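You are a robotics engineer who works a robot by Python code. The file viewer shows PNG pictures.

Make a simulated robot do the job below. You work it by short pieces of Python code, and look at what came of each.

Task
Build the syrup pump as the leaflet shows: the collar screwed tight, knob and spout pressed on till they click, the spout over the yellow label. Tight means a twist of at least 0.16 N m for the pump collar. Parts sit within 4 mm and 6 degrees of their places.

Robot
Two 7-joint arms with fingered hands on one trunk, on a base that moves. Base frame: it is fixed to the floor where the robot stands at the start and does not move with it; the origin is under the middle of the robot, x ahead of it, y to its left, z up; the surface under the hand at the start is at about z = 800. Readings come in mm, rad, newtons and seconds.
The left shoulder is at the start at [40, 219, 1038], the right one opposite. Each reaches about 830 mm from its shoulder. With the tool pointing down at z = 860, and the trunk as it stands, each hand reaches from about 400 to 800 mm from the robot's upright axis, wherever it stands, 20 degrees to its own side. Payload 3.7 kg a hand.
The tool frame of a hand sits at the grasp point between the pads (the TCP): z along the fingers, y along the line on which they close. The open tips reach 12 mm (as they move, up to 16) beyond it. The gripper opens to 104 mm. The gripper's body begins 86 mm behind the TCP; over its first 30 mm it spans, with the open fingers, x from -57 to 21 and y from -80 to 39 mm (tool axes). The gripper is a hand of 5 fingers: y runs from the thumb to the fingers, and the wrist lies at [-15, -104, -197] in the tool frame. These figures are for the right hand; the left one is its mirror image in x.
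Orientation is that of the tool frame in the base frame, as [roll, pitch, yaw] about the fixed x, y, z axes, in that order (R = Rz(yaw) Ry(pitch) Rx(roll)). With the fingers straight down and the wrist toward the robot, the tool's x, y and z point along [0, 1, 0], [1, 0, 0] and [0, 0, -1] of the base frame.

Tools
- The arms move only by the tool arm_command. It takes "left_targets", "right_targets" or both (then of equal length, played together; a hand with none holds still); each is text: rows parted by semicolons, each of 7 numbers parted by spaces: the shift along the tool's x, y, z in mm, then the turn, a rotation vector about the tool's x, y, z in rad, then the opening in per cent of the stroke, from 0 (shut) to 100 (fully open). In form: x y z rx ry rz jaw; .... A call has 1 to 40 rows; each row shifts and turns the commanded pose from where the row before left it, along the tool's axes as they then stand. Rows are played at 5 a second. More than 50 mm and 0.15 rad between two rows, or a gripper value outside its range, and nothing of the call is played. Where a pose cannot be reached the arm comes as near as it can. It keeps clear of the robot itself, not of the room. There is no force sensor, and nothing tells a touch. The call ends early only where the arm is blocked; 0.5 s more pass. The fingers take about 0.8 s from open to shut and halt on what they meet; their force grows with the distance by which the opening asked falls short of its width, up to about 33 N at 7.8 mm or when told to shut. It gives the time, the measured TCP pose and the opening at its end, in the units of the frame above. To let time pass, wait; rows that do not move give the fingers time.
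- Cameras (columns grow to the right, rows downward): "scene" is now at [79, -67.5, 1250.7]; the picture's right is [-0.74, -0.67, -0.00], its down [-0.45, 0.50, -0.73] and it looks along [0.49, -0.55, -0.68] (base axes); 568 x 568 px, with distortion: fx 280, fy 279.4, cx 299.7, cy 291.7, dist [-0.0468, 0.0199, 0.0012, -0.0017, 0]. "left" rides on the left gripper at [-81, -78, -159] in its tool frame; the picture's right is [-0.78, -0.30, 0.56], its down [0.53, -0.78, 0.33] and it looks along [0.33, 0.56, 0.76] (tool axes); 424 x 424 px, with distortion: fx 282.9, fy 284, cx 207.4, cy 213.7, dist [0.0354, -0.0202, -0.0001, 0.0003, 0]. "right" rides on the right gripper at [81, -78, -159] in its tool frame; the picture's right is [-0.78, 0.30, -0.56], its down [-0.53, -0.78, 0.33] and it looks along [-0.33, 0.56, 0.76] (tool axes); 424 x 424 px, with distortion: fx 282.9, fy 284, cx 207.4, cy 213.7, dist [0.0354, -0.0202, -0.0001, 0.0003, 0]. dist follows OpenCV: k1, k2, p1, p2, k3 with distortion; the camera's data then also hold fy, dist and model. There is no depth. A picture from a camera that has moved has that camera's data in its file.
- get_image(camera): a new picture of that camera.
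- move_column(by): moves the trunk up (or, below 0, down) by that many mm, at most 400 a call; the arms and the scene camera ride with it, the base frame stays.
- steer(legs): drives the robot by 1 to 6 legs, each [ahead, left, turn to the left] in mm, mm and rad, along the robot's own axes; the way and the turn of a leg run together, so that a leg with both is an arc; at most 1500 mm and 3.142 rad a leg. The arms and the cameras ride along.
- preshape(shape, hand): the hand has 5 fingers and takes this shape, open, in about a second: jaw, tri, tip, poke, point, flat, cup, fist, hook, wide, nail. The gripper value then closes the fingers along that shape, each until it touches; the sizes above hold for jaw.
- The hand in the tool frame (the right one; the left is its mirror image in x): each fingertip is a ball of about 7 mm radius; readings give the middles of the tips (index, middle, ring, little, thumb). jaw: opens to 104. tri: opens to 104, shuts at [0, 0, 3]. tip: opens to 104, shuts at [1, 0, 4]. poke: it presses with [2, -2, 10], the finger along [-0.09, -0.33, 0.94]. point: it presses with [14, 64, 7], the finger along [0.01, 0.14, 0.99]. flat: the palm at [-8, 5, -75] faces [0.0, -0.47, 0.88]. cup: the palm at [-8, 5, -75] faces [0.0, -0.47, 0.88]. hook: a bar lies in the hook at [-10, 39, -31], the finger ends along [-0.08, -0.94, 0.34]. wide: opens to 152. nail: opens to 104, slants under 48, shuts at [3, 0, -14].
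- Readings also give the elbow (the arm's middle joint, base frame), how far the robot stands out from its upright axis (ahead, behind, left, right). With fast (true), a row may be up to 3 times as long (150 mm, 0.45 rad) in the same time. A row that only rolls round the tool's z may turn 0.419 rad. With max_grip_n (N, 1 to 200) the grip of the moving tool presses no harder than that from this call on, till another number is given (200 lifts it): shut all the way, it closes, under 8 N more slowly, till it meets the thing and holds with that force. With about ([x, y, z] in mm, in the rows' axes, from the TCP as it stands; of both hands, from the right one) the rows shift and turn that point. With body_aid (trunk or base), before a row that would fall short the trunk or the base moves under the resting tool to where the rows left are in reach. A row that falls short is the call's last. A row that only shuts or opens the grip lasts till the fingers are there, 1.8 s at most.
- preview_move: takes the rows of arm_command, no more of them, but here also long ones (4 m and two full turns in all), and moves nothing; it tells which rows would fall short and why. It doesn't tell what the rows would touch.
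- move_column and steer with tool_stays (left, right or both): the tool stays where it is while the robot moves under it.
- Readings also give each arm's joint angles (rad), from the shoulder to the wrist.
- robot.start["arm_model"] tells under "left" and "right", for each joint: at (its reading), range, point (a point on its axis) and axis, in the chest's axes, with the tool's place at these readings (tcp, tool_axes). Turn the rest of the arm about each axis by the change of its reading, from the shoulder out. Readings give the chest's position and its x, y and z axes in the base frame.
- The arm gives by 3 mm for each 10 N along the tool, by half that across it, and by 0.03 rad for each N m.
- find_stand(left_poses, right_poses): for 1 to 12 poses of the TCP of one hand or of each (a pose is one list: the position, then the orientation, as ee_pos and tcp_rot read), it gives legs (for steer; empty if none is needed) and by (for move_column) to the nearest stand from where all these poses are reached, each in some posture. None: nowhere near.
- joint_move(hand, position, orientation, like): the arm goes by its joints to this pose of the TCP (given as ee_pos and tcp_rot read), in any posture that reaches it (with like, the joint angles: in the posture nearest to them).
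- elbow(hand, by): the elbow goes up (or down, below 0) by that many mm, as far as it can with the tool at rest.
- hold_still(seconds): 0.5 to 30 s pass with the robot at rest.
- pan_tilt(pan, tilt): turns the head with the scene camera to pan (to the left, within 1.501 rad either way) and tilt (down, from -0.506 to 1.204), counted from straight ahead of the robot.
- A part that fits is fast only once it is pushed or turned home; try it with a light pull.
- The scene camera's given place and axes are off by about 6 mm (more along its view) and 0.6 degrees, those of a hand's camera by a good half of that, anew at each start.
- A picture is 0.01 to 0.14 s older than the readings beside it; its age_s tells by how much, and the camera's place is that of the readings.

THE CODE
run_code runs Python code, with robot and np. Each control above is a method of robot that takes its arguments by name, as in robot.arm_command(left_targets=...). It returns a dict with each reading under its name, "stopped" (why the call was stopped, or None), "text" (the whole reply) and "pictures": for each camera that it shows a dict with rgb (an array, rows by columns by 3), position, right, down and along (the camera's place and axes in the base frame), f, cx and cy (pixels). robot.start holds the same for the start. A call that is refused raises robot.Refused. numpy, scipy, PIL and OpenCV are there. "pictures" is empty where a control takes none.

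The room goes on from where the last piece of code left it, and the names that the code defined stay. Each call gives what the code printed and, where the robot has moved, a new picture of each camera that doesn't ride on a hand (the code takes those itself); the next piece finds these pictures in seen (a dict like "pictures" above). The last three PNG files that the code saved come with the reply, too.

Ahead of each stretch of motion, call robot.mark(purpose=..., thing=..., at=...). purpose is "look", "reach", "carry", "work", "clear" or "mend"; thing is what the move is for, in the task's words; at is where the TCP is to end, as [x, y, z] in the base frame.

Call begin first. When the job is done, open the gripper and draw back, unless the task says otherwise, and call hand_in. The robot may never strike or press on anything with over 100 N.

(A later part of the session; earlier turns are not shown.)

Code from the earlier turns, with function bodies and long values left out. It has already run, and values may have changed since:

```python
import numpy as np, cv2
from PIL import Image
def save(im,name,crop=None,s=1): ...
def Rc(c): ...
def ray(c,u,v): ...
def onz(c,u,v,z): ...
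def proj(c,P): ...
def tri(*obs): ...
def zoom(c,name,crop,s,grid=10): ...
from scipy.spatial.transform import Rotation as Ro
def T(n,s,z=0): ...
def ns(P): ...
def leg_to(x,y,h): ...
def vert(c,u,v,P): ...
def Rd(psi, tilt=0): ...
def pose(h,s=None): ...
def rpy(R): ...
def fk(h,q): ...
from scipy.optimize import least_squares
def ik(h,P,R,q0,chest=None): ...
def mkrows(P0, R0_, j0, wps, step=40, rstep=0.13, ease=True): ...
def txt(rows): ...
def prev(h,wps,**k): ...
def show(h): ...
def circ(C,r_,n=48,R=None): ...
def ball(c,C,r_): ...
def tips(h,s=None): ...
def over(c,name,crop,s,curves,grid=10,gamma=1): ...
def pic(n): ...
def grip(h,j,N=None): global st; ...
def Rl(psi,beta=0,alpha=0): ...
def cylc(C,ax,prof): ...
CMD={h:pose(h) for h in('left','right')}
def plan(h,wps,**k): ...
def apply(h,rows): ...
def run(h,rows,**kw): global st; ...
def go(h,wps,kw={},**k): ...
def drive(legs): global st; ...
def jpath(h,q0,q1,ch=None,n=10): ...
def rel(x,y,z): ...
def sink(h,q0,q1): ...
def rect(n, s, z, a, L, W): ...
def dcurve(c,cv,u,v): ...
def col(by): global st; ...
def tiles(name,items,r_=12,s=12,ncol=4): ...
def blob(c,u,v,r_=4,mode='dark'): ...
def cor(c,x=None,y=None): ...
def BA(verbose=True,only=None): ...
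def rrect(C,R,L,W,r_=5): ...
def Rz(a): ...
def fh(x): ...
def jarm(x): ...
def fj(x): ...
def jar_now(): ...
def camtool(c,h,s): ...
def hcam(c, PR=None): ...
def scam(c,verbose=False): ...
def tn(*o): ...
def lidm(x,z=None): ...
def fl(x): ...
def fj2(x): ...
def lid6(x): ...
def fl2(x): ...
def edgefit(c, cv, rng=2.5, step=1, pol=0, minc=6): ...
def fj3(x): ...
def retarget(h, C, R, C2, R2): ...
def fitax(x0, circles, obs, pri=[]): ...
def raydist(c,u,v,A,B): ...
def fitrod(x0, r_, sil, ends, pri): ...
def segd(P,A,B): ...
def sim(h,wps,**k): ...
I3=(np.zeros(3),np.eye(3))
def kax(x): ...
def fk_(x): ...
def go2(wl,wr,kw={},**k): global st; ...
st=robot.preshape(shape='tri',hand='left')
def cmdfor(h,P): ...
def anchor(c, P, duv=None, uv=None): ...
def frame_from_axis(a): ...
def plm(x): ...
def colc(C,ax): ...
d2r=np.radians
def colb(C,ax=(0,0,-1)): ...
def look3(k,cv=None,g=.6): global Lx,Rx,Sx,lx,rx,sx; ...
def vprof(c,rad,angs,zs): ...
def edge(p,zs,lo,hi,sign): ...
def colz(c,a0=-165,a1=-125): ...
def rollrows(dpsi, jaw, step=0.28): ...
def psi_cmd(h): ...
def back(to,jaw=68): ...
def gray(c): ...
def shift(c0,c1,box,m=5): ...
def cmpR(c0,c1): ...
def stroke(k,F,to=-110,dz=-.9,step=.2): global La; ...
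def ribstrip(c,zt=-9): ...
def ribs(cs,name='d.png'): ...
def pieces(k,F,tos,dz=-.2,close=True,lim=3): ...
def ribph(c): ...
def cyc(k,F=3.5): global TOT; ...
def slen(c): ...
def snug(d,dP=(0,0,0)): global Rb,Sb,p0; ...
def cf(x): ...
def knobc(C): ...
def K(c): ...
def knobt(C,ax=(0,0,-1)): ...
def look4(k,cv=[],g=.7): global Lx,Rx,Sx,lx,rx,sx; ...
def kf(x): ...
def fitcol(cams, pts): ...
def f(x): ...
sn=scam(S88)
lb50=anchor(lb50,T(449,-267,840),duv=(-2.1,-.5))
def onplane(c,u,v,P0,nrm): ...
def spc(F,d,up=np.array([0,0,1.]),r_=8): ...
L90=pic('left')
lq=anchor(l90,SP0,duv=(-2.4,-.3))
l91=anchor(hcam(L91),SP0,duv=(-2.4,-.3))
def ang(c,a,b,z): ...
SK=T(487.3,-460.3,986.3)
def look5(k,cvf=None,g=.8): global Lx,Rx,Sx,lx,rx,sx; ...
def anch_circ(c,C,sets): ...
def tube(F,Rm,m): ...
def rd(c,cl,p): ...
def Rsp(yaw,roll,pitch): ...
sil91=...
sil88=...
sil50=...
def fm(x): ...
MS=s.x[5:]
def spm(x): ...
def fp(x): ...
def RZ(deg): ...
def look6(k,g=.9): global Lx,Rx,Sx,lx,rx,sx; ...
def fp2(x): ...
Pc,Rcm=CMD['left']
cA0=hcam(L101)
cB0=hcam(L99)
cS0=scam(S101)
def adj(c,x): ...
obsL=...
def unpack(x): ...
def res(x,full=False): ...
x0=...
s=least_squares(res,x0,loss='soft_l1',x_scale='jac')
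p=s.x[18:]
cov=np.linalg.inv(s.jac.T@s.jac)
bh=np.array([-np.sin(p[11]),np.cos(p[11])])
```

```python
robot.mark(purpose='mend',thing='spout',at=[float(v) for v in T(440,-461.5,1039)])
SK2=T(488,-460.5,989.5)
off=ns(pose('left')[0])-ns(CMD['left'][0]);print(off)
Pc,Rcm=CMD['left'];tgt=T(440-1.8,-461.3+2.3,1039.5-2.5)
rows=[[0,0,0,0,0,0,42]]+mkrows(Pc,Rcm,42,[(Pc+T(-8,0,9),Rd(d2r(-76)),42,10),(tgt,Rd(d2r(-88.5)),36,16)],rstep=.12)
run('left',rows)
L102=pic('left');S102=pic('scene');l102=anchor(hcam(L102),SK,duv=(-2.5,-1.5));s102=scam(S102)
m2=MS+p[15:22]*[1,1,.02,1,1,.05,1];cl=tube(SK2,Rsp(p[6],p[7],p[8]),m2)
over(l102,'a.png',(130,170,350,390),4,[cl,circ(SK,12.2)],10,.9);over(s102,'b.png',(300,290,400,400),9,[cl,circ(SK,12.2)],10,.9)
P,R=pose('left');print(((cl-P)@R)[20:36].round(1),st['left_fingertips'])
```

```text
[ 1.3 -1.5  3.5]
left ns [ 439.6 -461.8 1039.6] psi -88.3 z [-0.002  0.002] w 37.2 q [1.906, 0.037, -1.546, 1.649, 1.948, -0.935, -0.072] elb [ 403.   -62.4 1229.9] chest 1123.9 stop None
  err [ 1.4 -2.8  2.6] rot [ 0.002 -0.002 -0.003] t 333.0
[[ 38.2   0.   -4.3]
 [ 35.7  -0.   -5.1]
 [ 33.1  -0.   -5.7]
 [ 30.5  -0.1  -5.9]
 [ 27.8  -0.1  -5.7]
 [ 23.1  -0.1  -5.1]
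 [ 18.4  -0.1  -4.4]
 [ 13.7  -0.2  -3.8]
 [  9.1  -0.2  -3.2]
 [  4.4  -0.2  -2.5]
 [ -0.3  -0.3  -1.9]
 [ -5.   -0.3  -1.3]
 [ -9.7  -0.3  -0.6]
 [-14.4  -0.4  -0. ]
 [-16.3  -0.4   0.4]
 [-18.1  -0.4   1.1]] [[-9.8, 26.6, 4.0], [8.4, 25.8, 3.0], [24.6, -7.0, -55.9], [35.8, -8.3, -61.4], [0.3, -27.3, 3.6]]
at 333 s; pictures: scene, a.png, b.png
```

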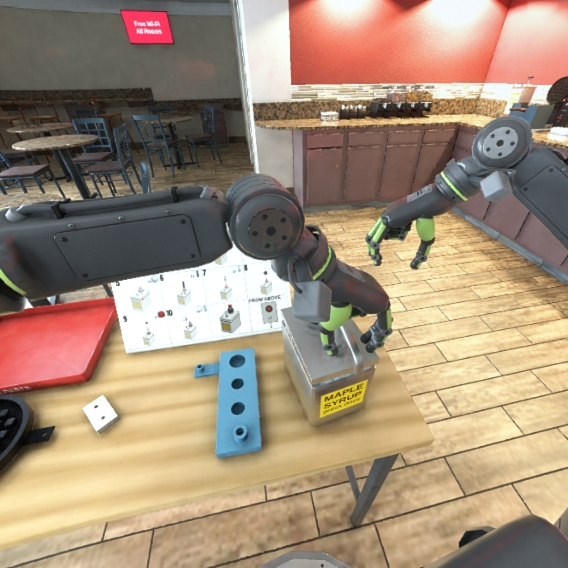

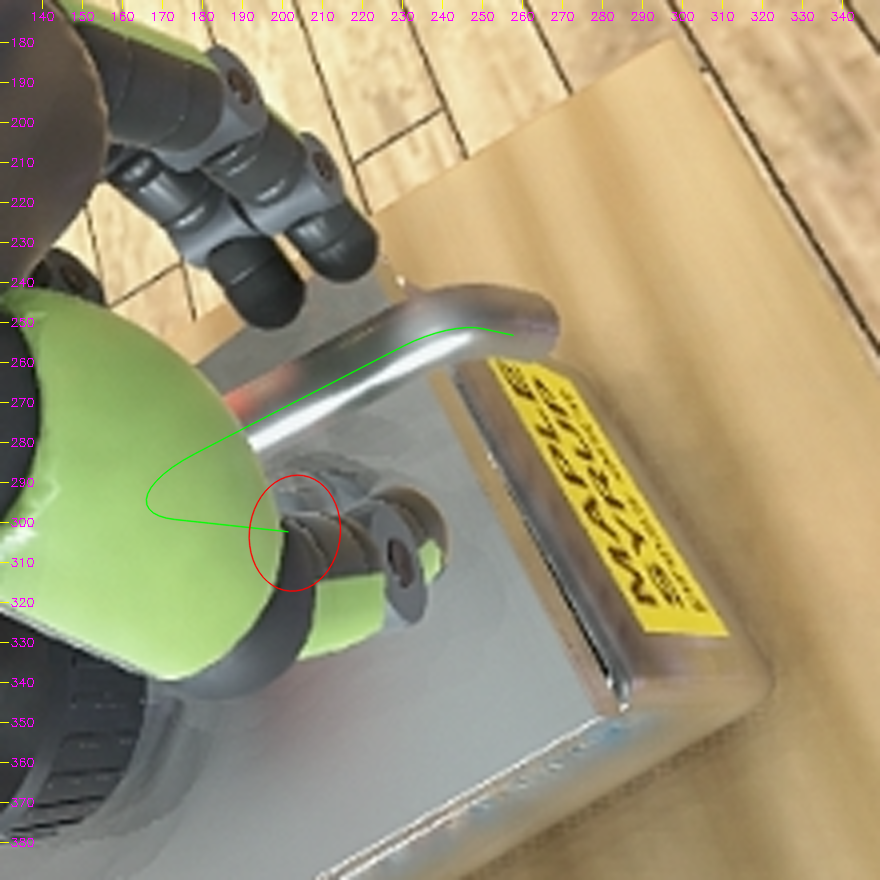

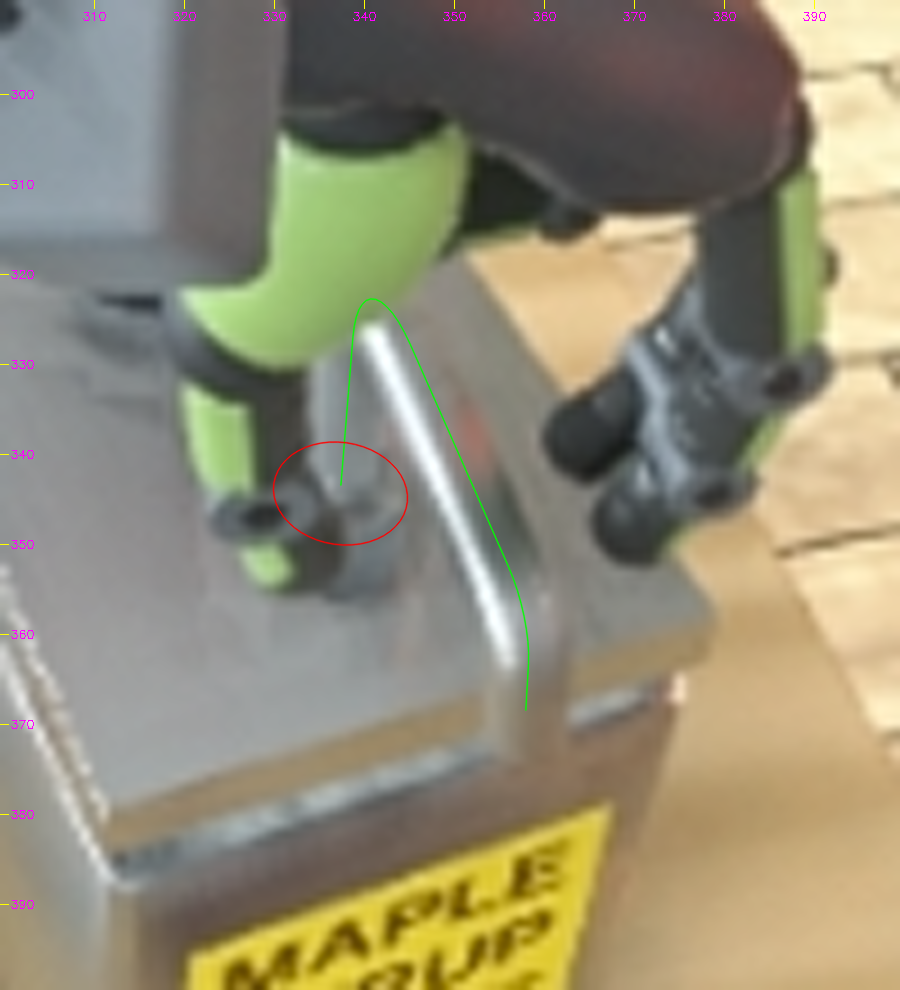

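```python
zoom(L102,'a.png',(165,225,320,395),6,10)
zoom(L90,'b.png',(225,235,365,310),7,10)
zoom(S88,'c.png',(180,405,255,445),14,5)
```

```text
at 333 s; pictures: a.png, b.png, c.png
```

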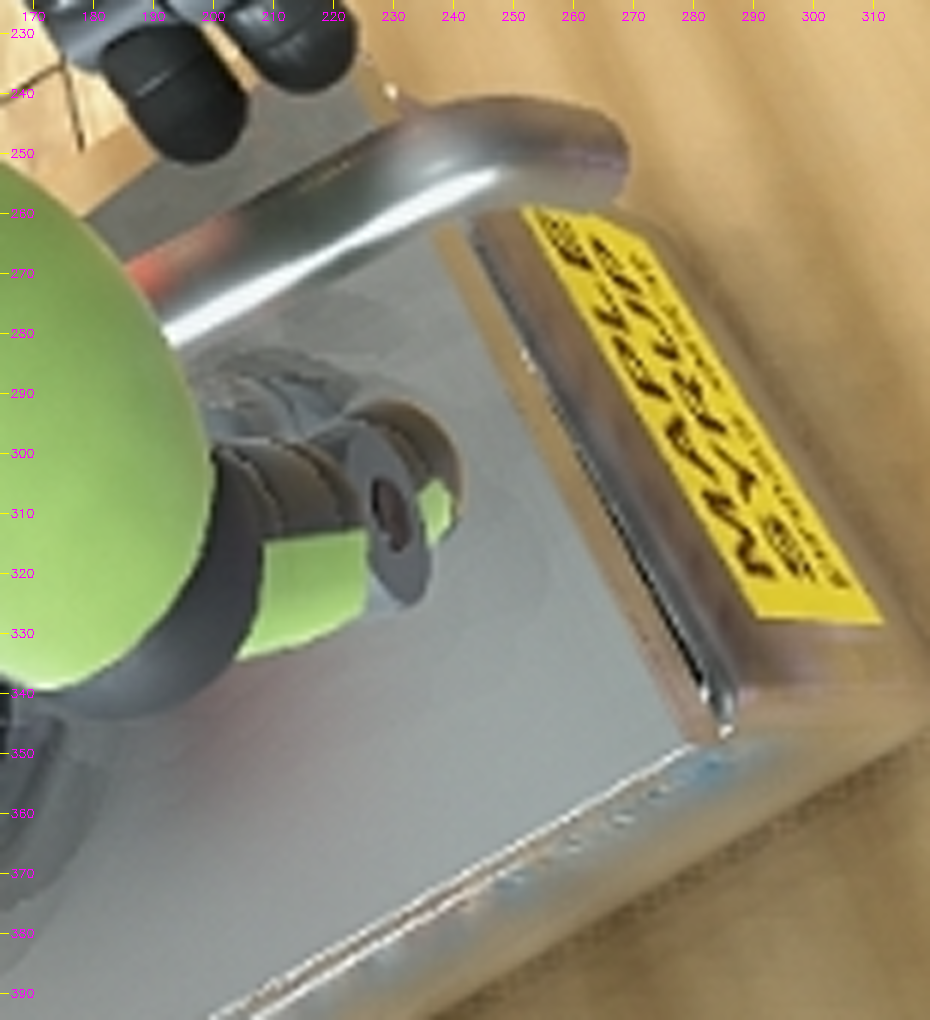

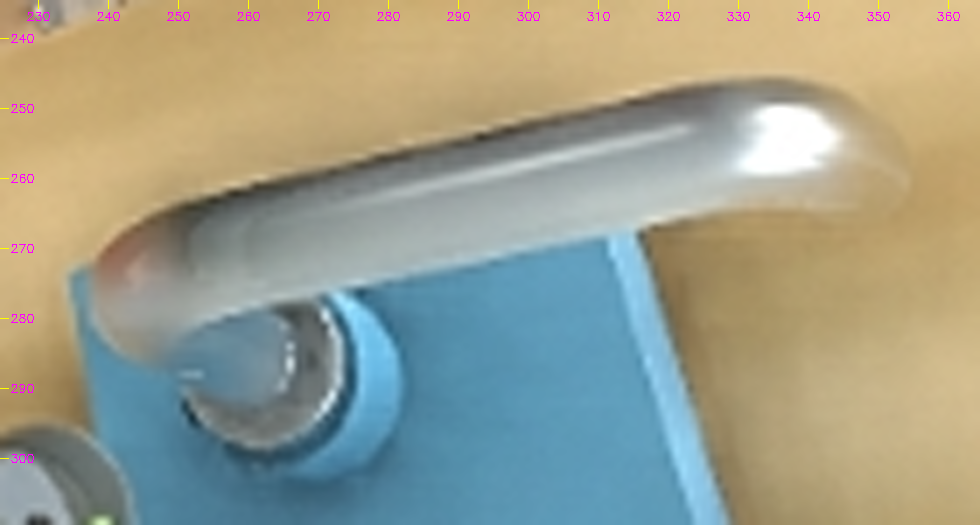

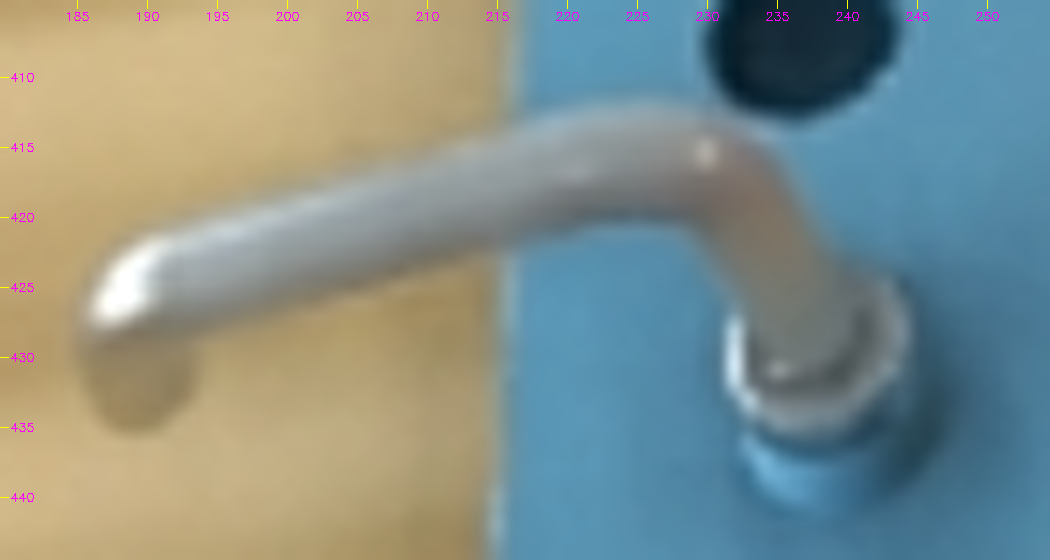

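```python
cC0=hcam(L102)
obsL['C']=dict(FL=(279.3,348.6),er=[(178.5,260.3),(189,254)],el=[(200,393),(240,370.5)],labTL=(290.7,327.3),labBL=(311.3,328.3),
  sil=[(186,268.3),(200,260.8),(215,253),(228,245.7),(238,241.7),(248,240.3),(258,241.3),(195,282.5),(210,275),(225,267.7),(238,261.7),(248,258.8),(257,259.3)],sock=[])
sil90=[(252,263.2),(270,258.8),(295,253),(320,247.4),(332,245.5),(341,246.7),(348.5,251),(262,278),(280,274.5),(300,270.3),(320,266),(333,264.2),(243,268),(238.3,273.5),(238.3,281),(243,286),(257,292)]
rk=[(l91,sil91),(sn,sil88),(lb50,sil50),(lq,sil90)]
def res2(x):
    cams=dict(zip('ABSC',[adj(cA0,x[0:6]),adj(cB0,x[6:12]),adj(cS0,x[12:18]),adj(cC0,x[41:47])]));p=x[18:41]
    n0,s0,yl,W,sn_,ss_,ys,ro,pi_,ln,ls,yh,lw,zt,zb=p[:15];m=MS+p[15:22]*[1,1,.02,1,1,.05,1];rp=p[22]
    a=np.array([np.cos(yl),np.sin(yl)]);b=np.array([-a[1],a[0]]);C=np.array([n0,s0])
    FR=T(*(C-b*W/2),970.5);FL=T(*(C+b*W/2),970.5);ER=np.array([FR+(T(*a,0)-T(0,0,0))*t for t in np.linspace(0,169,30)]);EL=ER+(FL-FR)
    bh=np.array([-np.sin(yh),np.cos(yh)]);Lc=np.array([ln,ls]);pts=dict(FR=FR,FL=FL,labTR=T(*(Lc-bh*lw/2),zt),labTL=T(*(Lc+bh*lw/2),zt),labBL=T(*(Lc+bh*lw/2),zb))
    cl=tube(T(sn_,ss_,989.5),Rsp(ys,ro,pi_),m);out=[]
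    for k,c in cams.items():
        o=obsL[k]
        for n,Pw in pts.items():
            if n in o: out+=list((proj(c,Pw)[0]-o[n])/.5)
        out+=[dcurve(c,ER,*q)/.5 for q in o['er']]+[dcurve(c,EL,*q)/.5 for q in o['el']]+[(rd(c,cl,q)-rp)/.4 for q in o['sil']]+[dcurve(c,circ(T(sn_,ss_,970.5),12.2),*q)/.8 for q in o['sock']]
    y=x[47:];cl=tube(T(y[0],y[1],840.5),Rsp(y[2],y[3],y[4]),m)
    for i,(c,ps) in enumerate(rk):
        c=adj(c,np.r_[0,0,0,y[5+3*i:8+3*i]]);out+=[(rd(c,cl,q)-rp)/.4 for q in ps]
    out+=list(y[5:]/5)+[y[3]/.03,y[4]/.03]
    out+=list(x[:18]/np.array([1,1,1,6,6,6]*2+[1.5,1.5,1.5,3,3,3]))+list(x[41:47]/[1,1,1,6,6,6])+[ro/.02,pi_/.02,(W-119)/1.5,(np.array([sn_,ss_])-C)@b/.5]+list(p[15:22]/5)
    return np.array(out)
x0=np.r_[s.x,np.zeros(6)+.01,454,-275.5,d2r(87),.001,.001,np.zeros(12)+.01]
s2=least_squares(res2,x0,loss='soft_l1',x_scale='jac',max_nfev=40);p=s2.x[18:41];cov=np.linalg.inv(s2.jac.T@s2.jac)
m2=MS+p[15:22]*[1,1,.02,1,1,.05,1]
print('lid front mid',p[:2].round(1),'yaw',np.degrees(p[2]).round(2),'socket',p[4:6].round(1),'spout',np.degrees(p[6:9]).round(2),'label',p[9:11].round(1),np.degrees(p[11]).round(2),'rp',p[22].round(2),'std',s2.fun.std().round(2),m2.round(2),'rack',np.degrees(s2.x[49:52]).round(1))
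for nm,i,j in (('spout-lid',24,20),('spout-housing',24,29),('lid-housing',20,29)):
    print(nm,round((np.degrees(s2.x[i]-s2.x[j])+90)%180-90,2),'+-',np.degrees(np.sqrt(cov[i,i]+cov[j,j]-2*cov[i,j])).round(2))
cl=tube(T(p[4],p[5],989.5),Rsp(*p[6:9]),m2);cC=adj(cC0,s2.x[41:47])
# in the tool frame, by way of the adjusted hand camera
lt=hcam(L102,I3);q=(cl-cC['position'])@Rc(cC).T@Rc(lt)+lt['position'];print(q[26:36].round(1));P,R=pose('left');print(((cl-P)@R)[26:36].round(1))
```

```text
lid front mid [ 450.9 -465.1] yaw 6.38 socket [ 487.8 -460.9] spout [181.83   0.    -1.71] label [ 453.1 -468.7] 8.09 rp 6.21 std 0.68 [37.04 17.57  0.18 43.31 12.27  1.33 11.47] rack [87.3 -0.2  3.6]
spout-lid -4.55 +- 0.29
spout-housing -6.26 +- 0.43
lid-housing -1.72 +- 0.37
[[ 18.9   2.8  -3.6]
 [ 14.2   2.8  -2.8]
 [  9.4   2.8  -2.1]
 [  4.7   2.8  -1.3]
 [ -0.1   2.8  -0.6]
 [ -4.8   2.8   0.2]
 [ -9.6   2.8   0.9]
 [-14.3   2.8   1.7]
 [-16.    2.8   2.1]
 [-17.7   2.8   2.7]]
[[ 19.6   0.5  -3.4]
 [ 14.8   0.6  -2.6]
 [ 10.    0.6  -1.9]
 [  5.3   0.6  -1.2]
 [  0.5   0.6  -0.4]
 [ -4.2   0.6   0.3]
 [ -9.    0.6   1.1]
 [-13.7   0.6   1.8]
 [-15.4   0.7   2.2]
 [-17.1   0.7   2.9]]
at 333 s; pictures: none, as the robot has not moved
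```

```python
Sref=S102;Rref=pic('right');Lref=L102
run('left',plan('left',[(CMD['left'][0]+T(0,-1,3),None,26)])+[[0,0,0,0,0,0,0]],max_grip_n=12)
SKA=T(487.8,-460.9,1039)
def swv(deg):
    Pc,Rcm=CMD['left'];P,R=pose('left');D=RZ(deg)
    go('left',[(Pc+(D@(P-SKA)-(P-SKA)),D@Rcm,0)],rstep=.02,ease=False)
def chk(k):
    global Sx,Lx,Rx
    Sx=pic('scene');Lx=pic('left');Rx=pic('right');globals().update({'S%d'%k:Sx,'L%d'%k:Lx,'R%d'%k:Rx})
    b=shift(Sref,Sx,(210,430,266,460))[0]*.5+shift(Sref,Sx,(415,425,440,450))[0]*.5
    print('S: tip',shift(Sref,Sx,(351,362,365,376),8)[0]-b,'label',shift(Sref,Sx,(318,385,370,420))[0]-b,'lidFL',shift(Sref,Sx,(305,370,320,384))[0]-b,'lid rear L',shift(Sref,Sx,(276,322,292,345))[0]-b)
    print('R: collar',shift(Rref,Rx,(100,135,150,160))[0],'lid rear corner',shift(Rref,Rx,(150,182,178,200))[0],'leaflet',shift(Rref,Rx,(172,150,205,175))[0],st['left_fingertips'][:2],st['left_fingertips'][4])
    a=np.hstack([zoom(c,'d.png',(300,310,390,430),6,10) for c in (Sref,Sx)]);Image.fromarray(a).save('a.png');zoom(Lx,'b.png',(165,225,320,395),5,10);zoom(Rx,'c.png',(0,20,200,220),4,10)
chk(103)
swv(3.5);chk(104)
```

```text
left ns [ 439.4 -462.7 1042.5] psi -88.2 z [-0.002  0.004] w 7.6 q [1.908, 0.033, -1.541, 1.644, 1.953, -0.942, -0.072] elb [ 405.5  -65.7 1228.7] chest 1123.9 stop None
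  err [ 1.2 -2.7  2.5] rot [ 0.004 -0.002 -0.005] t 334.9
S: tip [-1.905  0.66 ] label [0.095 0.05 ] lidFL [0.045 0.12 ] lid rear L [0.035 0.09 ]
R: collar [-0.16 -0.04] lid rear corner [-0.16  0.09] leaflet [-0.    0.07] [[-7.7, 8.4, 3.9], [8.9, 9.2, 3.8]] [0.2, -13.9, 3.4]
left ns [ 440.5 -466.7 1042.2] psi -85.1 z [0.002 0.004] w 7.2 q [1.934, 0.028, -1.559, 1.656, 1.923, -0.918, 0.014] elb [ 402.8  -68.7 1236.7] chest 1124.0 stop None
  err [ 2.1 -3.7  2.2] rot [0.004 0.002 0.002] t 336.0
S: tip [ 0.855 -0.34 ] label [0.045 0.01 ] lidFL [-0.275 -0.51 ] lid rear L [-0.015 -0.   ]
R: collar [-0.05 -0.02] lid rear corner [-0.05  0.05] leaflet [-0.02  0.02] [[-9.3, 9.0, 4.2], [8.9, 9.2, 3.8]] [0.2, -13.9, 3.4]
at 336 s; pictures: scene, a.png, b.png, c.png
```

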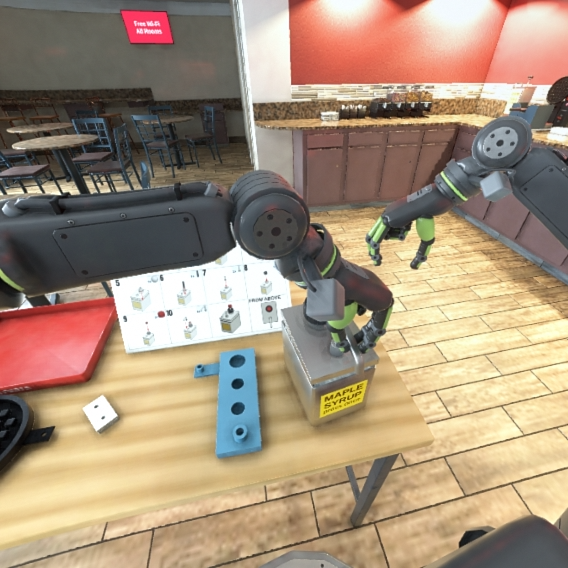

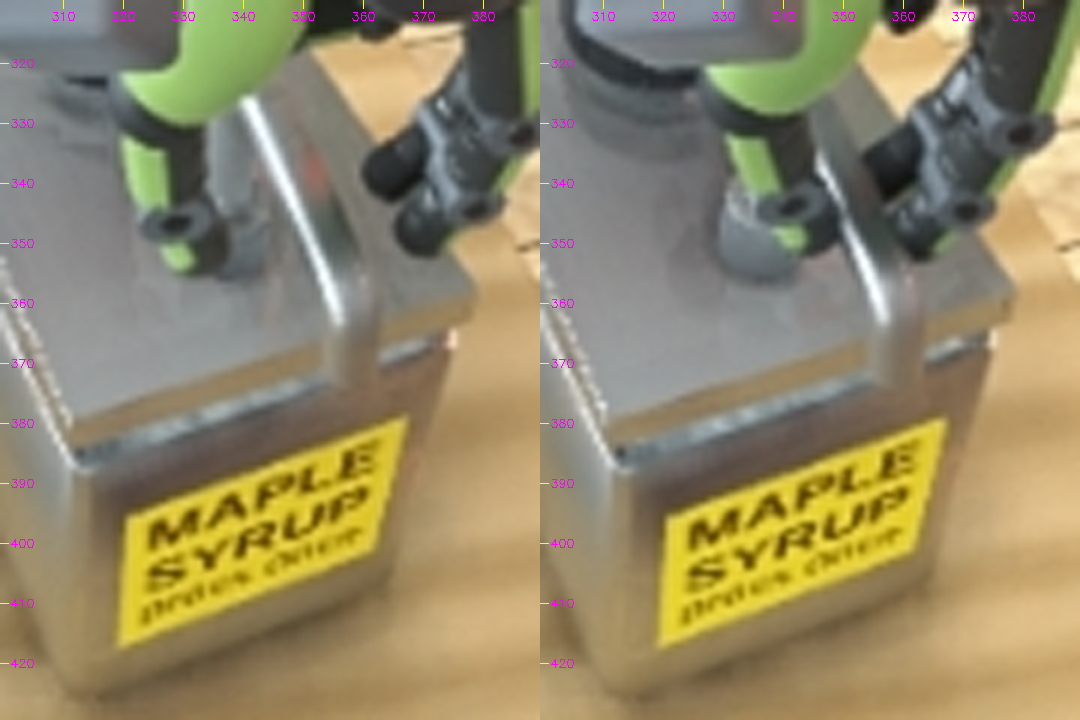

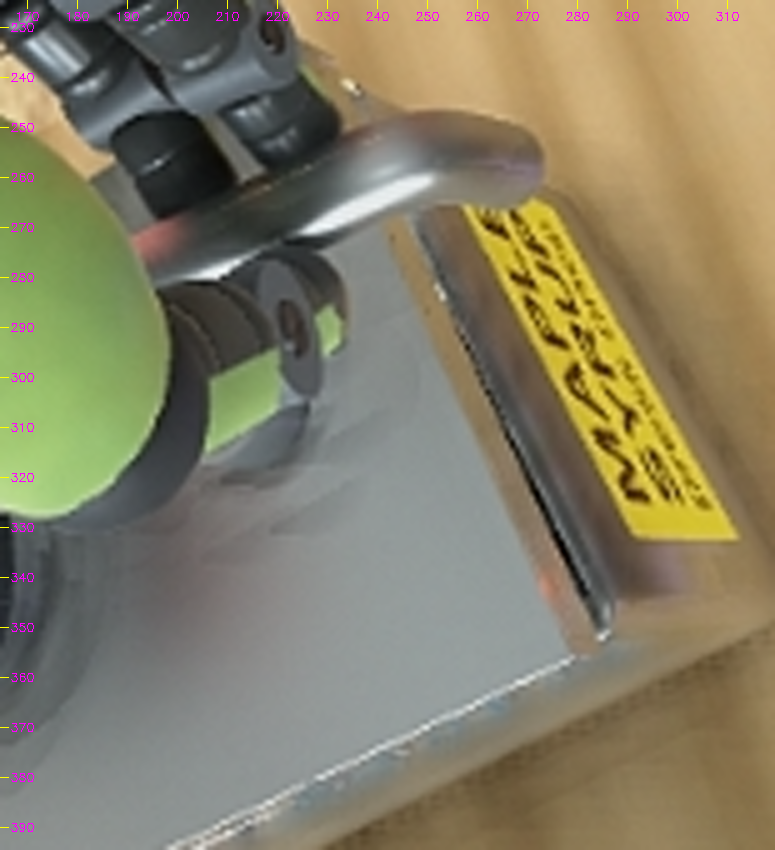

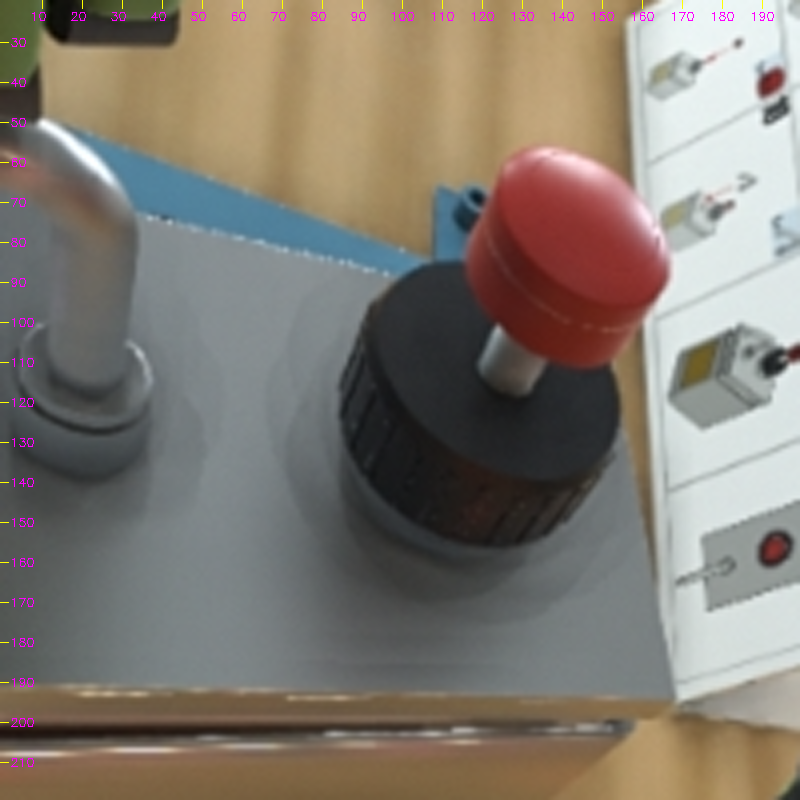

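```python
swv(4.5);chk(105)
```

```text
left ns [ 440.6 -469.9 1043.8] psi -80.2 z [-0.003  0.004] w 7.3 q [1.969, 0.017, -1.583, 1.67, 1.883, -0.89, 0.138] elb [ 399.4  -70.8 1245.5] chest 1123.9 stop None
  err [ 1.6 -3.3  3.8] rot [ 0.005 -0.002 -0.005] t 337.2
S: tip [ 4.445 -1.87 ] label [0.015 0.09 ] lidFL [-0.025 -0.05 ] lid rear L [0.075 0.21 ]
R: collar [0.31 0.12] lid rear corner [0.11 0.1 ] leaflet [0.03 0.1 ] [[-9.3, 9.0, 4.2], [8.9, 9.2, 3.8]] [0.2, -13.9, 3.4]
at 337 s; pictures: scene, a.png, b.png, c.png
```

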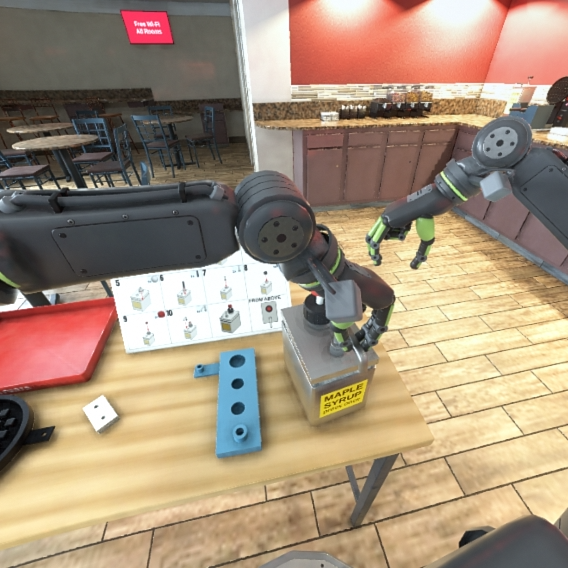

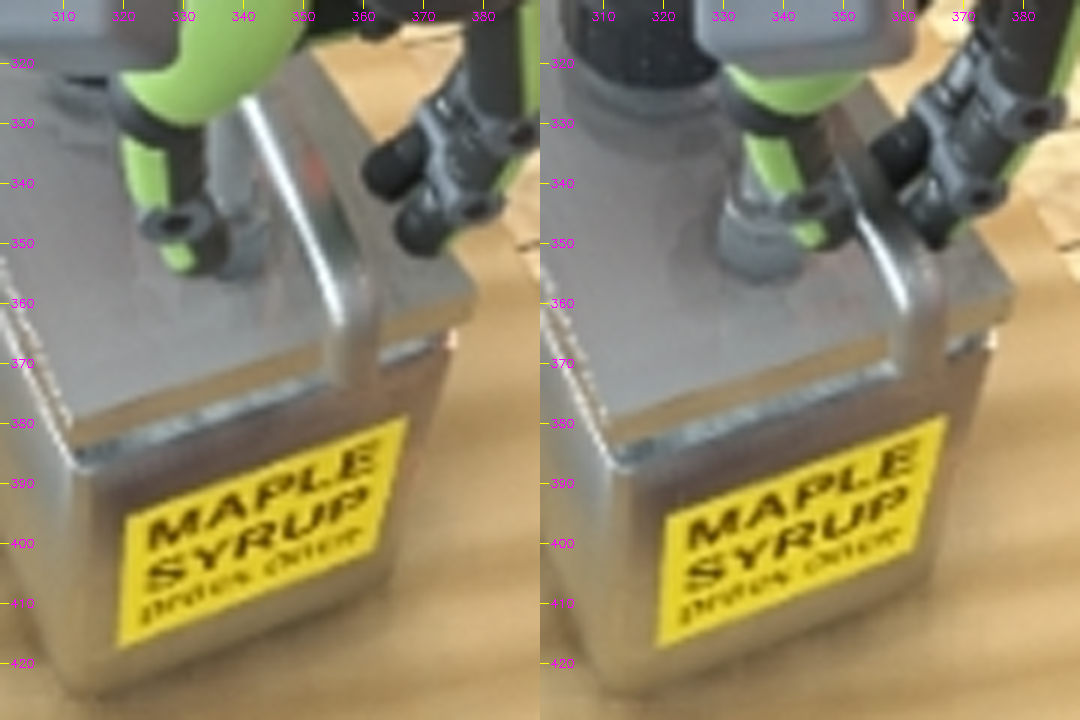

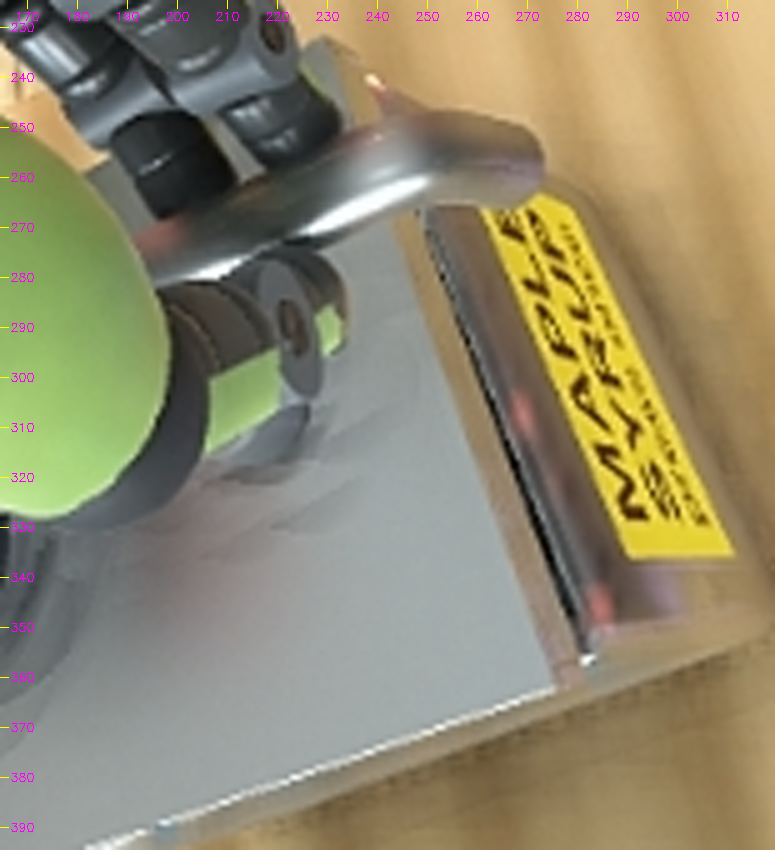

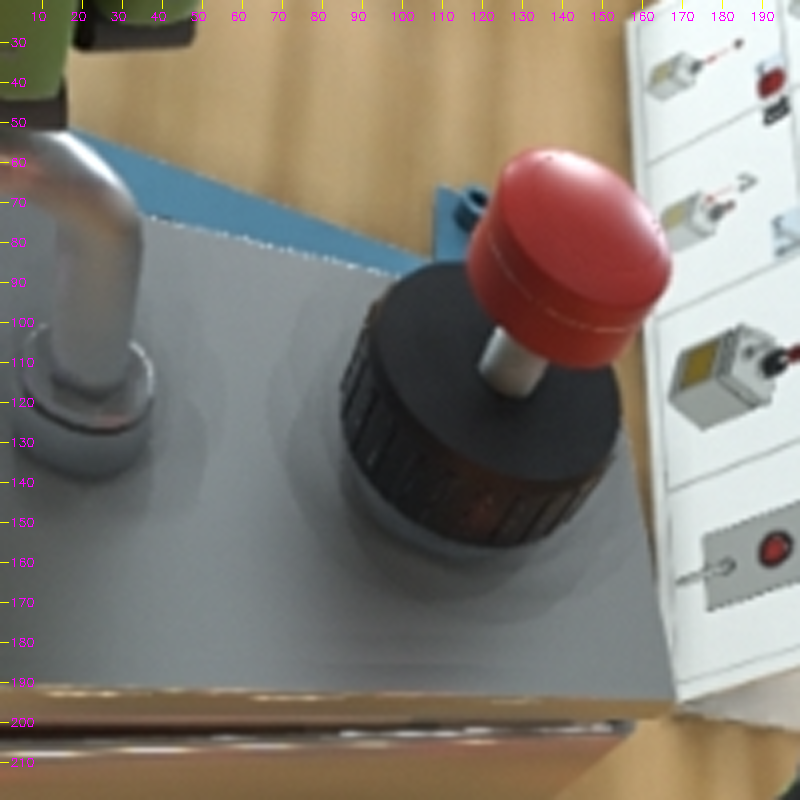

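```python
ims=[zoom(c,'d.png',(0,100,48,146),7,10) for c in (R97,R98,R99,R100,Rref,R105)]
a=np.vstack([np.hstack(ims[:3]),np.hstack(ims[3:])]);Image.fromarray((255*(a/255.)**.6).astype(np.uint8)).save('a.png')
for n,c in (('97',R97),('98',R98),('99',R99),('100',R100),('102',Rref),('105',R105)):
    g=gray(c)[116:146,19:26].mean(1);print(n,g.round(0).astype(int).tolist())
```

```text
97 [46, 42, 46, 51, 54, 61, 86, 88, 85, 57, 34, 36, 59, 76, 74, 71, 69, 66, 64, 60, 59, 57, 50, 43, 46, 55, 60, 63, 65, 66]
98 [83, 76, 62, 50, 45, 47, 56, 62, 68, 88, 97, 93, 76, 69, 83, 80, 77, 74, 71, 67, 65, 64, 61, 53, 47, 51, 59, 64, 66, 68]
99 [82, 70, 55, 50, 54, 61, 66, 70, 81, 94, 93, 78, 65, 84, 85, 82, 79, 75, 72, 70, 68, 65, 59, 51, 51, 59, 65, 69, 71, 74]
100 [54, 48, 51, 57, 63, 69, 83, 91, 88, 76, 62, 81, 83, 79, 76, 73, 70, 68, 65, 64, 59, 52, 49, 55, 64, 69, 70, 72, 73, 75]
102 [87, 74, 62, 55, 54, 62, 72, 80, 85, 89, 86, 74, 59, 77, 79, 75, 73, 69, 67, 63, 62, 59, 54, 50, 53, 62, 71, 76, 78, 81]
105 [77, 64, 57, 56, 64, 73, 79, 85, 93, 90, 71, 45, 57, 80, 80, 76, 74, 70, 67, 65, 63, 60, 55, 52, 56, 66, 74, 79, 82, 85]
at 337 s; pictures: d.png, a.png
```

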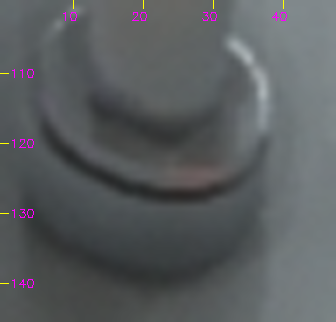

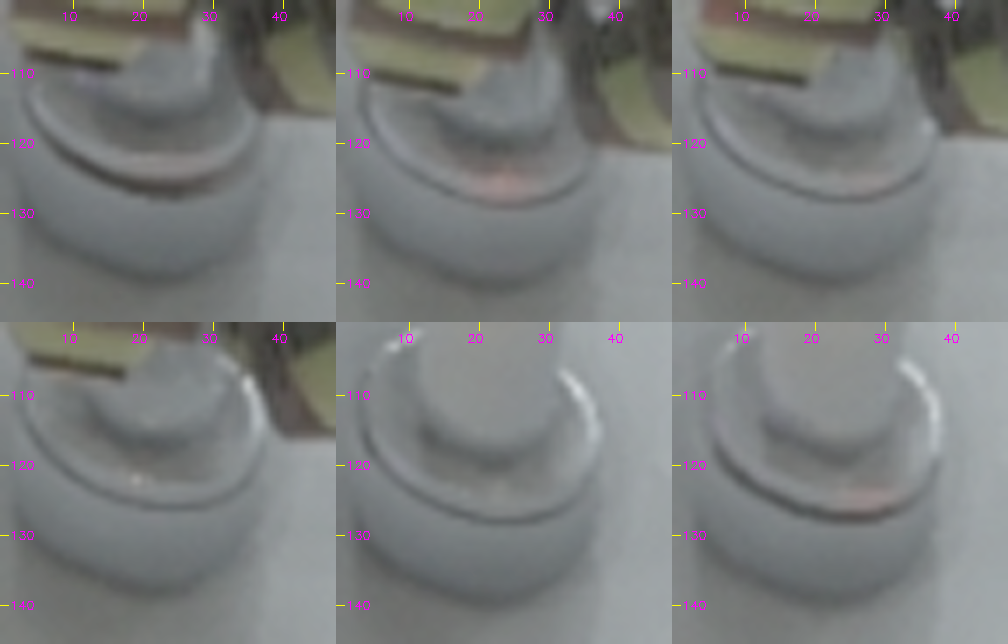

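```python
robot.mark(purpose='clear',thing='spout',at=[float(v) for v in T(436,-430,1110)])
Pc,Rcm=CMD['left']
run('left',plan('left',[(Pc+T(0,0,-1.6),None,0)])+[[0,0,0,0,0,0,50]]+mkrows(Pc+T(0,0,-1.6),Rcm,50,[(Pc+T(-1,1,30),Rd(d2r(-77)),55,18),(T(436,-440,1108),Rd(d2r(-62)),65,22)]))
chk(106)
ims=[zoom(c,'d.png',(0,100,48,146),7,10) for c in (R97,Rref,R105,R106)]
a=np.hstack(ims);Image.fromarray((255*(a/255.)**.6).astype(np.uint8)).save('d.png')
for n,c in (('102',Rref),('105',R105),('106',R106)):
    g=gray(c)[116:146,19:26].mean(1);print(n,g.round(0).astype(int).tolist())
zoom(L106,'b.png',(0,0,424,424),2,50);Image.open('a.png').save('a.png')
```

```text
left ns [ 437.2 -442.8 1112. ] psi -62.0 z [-0.002  0.001] w 67.4 q [2.196, 0.101, -1.571, 1.74, 1.894, -0.948, 0.513] elb [ 360.8  -49.1 1311.9] chest 1123.7 stop None
  err [ 1.2 -2.8  4. ] rot [ 0.002 -0.001 -0.   ] t 340.5
S: tip [5.61  2.205] label [ 0.05  -0.035] lidFL [ 0.08  -0.085] lid rear L [ 0.05  -0.055]
R: collar [ 0.19 -0.18] lid rear corner [ 0.13 -0.02] leaflet [-0.08 -0.04] [[-9.1, 40.9, 3.2], [9.2, 40.6, 3.4]] [-0.2, -40.6, 3.4]
102 [87, 74, 62, 55, 54, 62, 72, 80, 85, 89, 86, 74, 59, 77, 79, 75, 73, 69, 67, 63, 62, 59, 54, 50, 53, 62, 71, 76, 78, 81]
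105 [77, 64, 57, 56, 64, 73, 79, 85, 93, 90, 71, 45, 57, 80, 80, 76, 74, 70, 67, 65, 63, 60, 55, 52, 56, 66, 74, 79, 82, 85]
106 [62, 58, 58, 63, 70, 74, 81, 100, 96, 80, 51, 45, 68, 85, 83, 79, 76, 72, 70, 67, 65, 62, 57, 55, 61, 72, 81, 86, 89, 92]
at 340 s; pictures: scene, d.png, b.png, a.png
```

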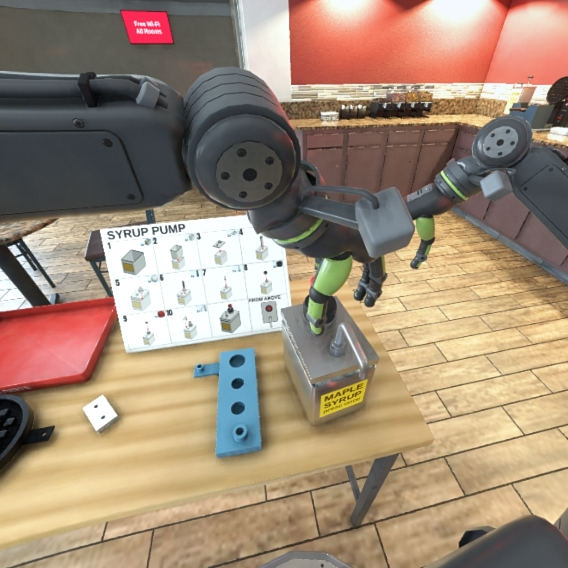

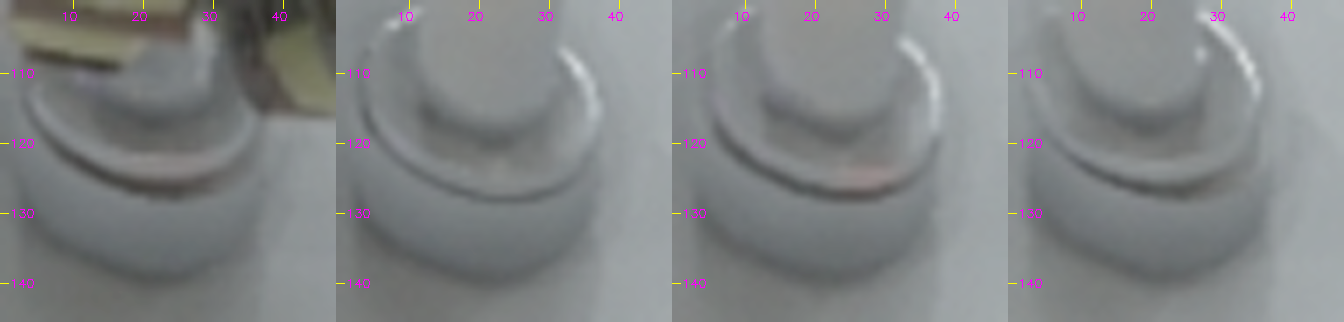

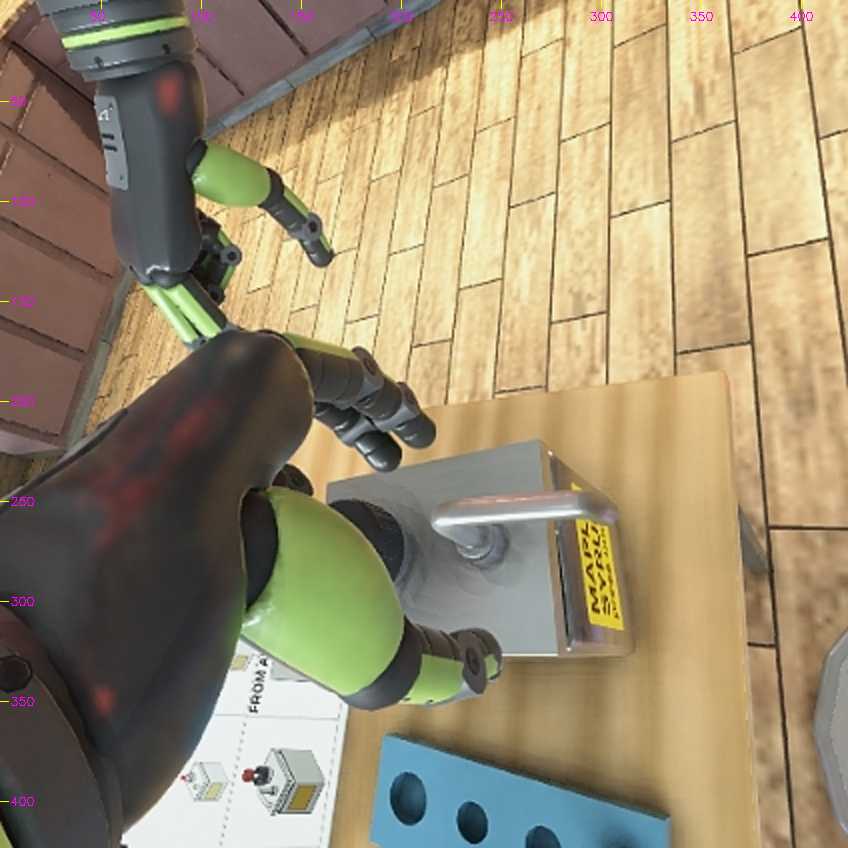

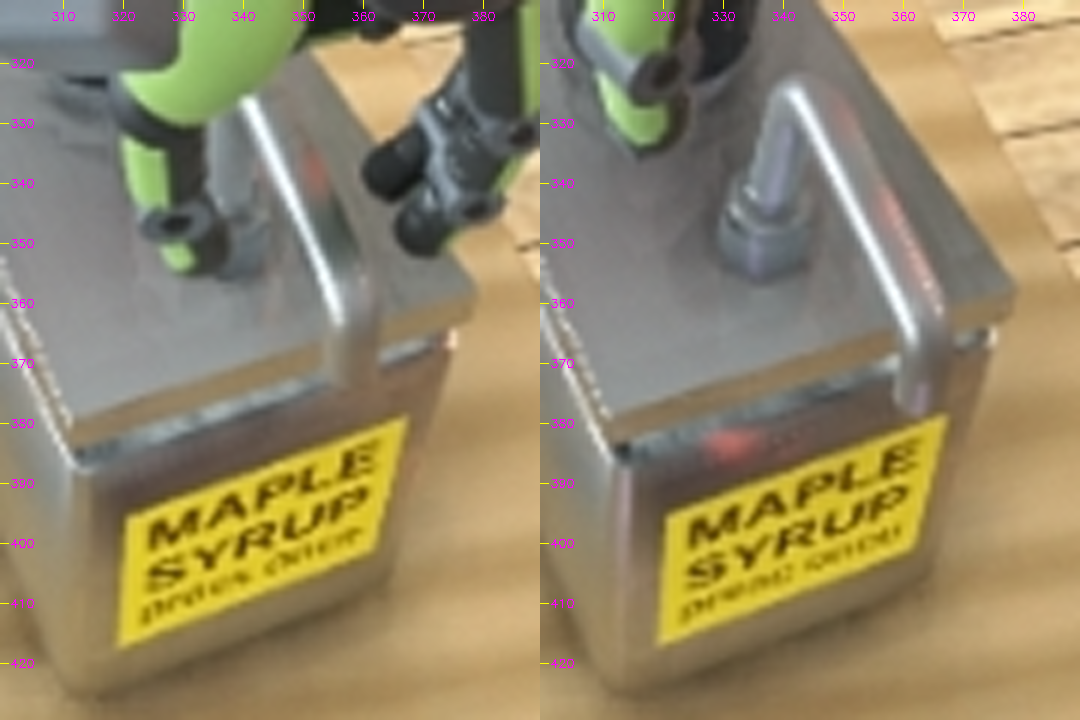

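```python
zoom(L106,'a.png',(205,210,325,335),8,10);zoom(S106,'b.png',(305,312,385,392),11,5);zoom(R106,'c.png',(0,30,70,145),8,10)
```

```text
at 340 s; pictures: a.png, b.png, c.png
```

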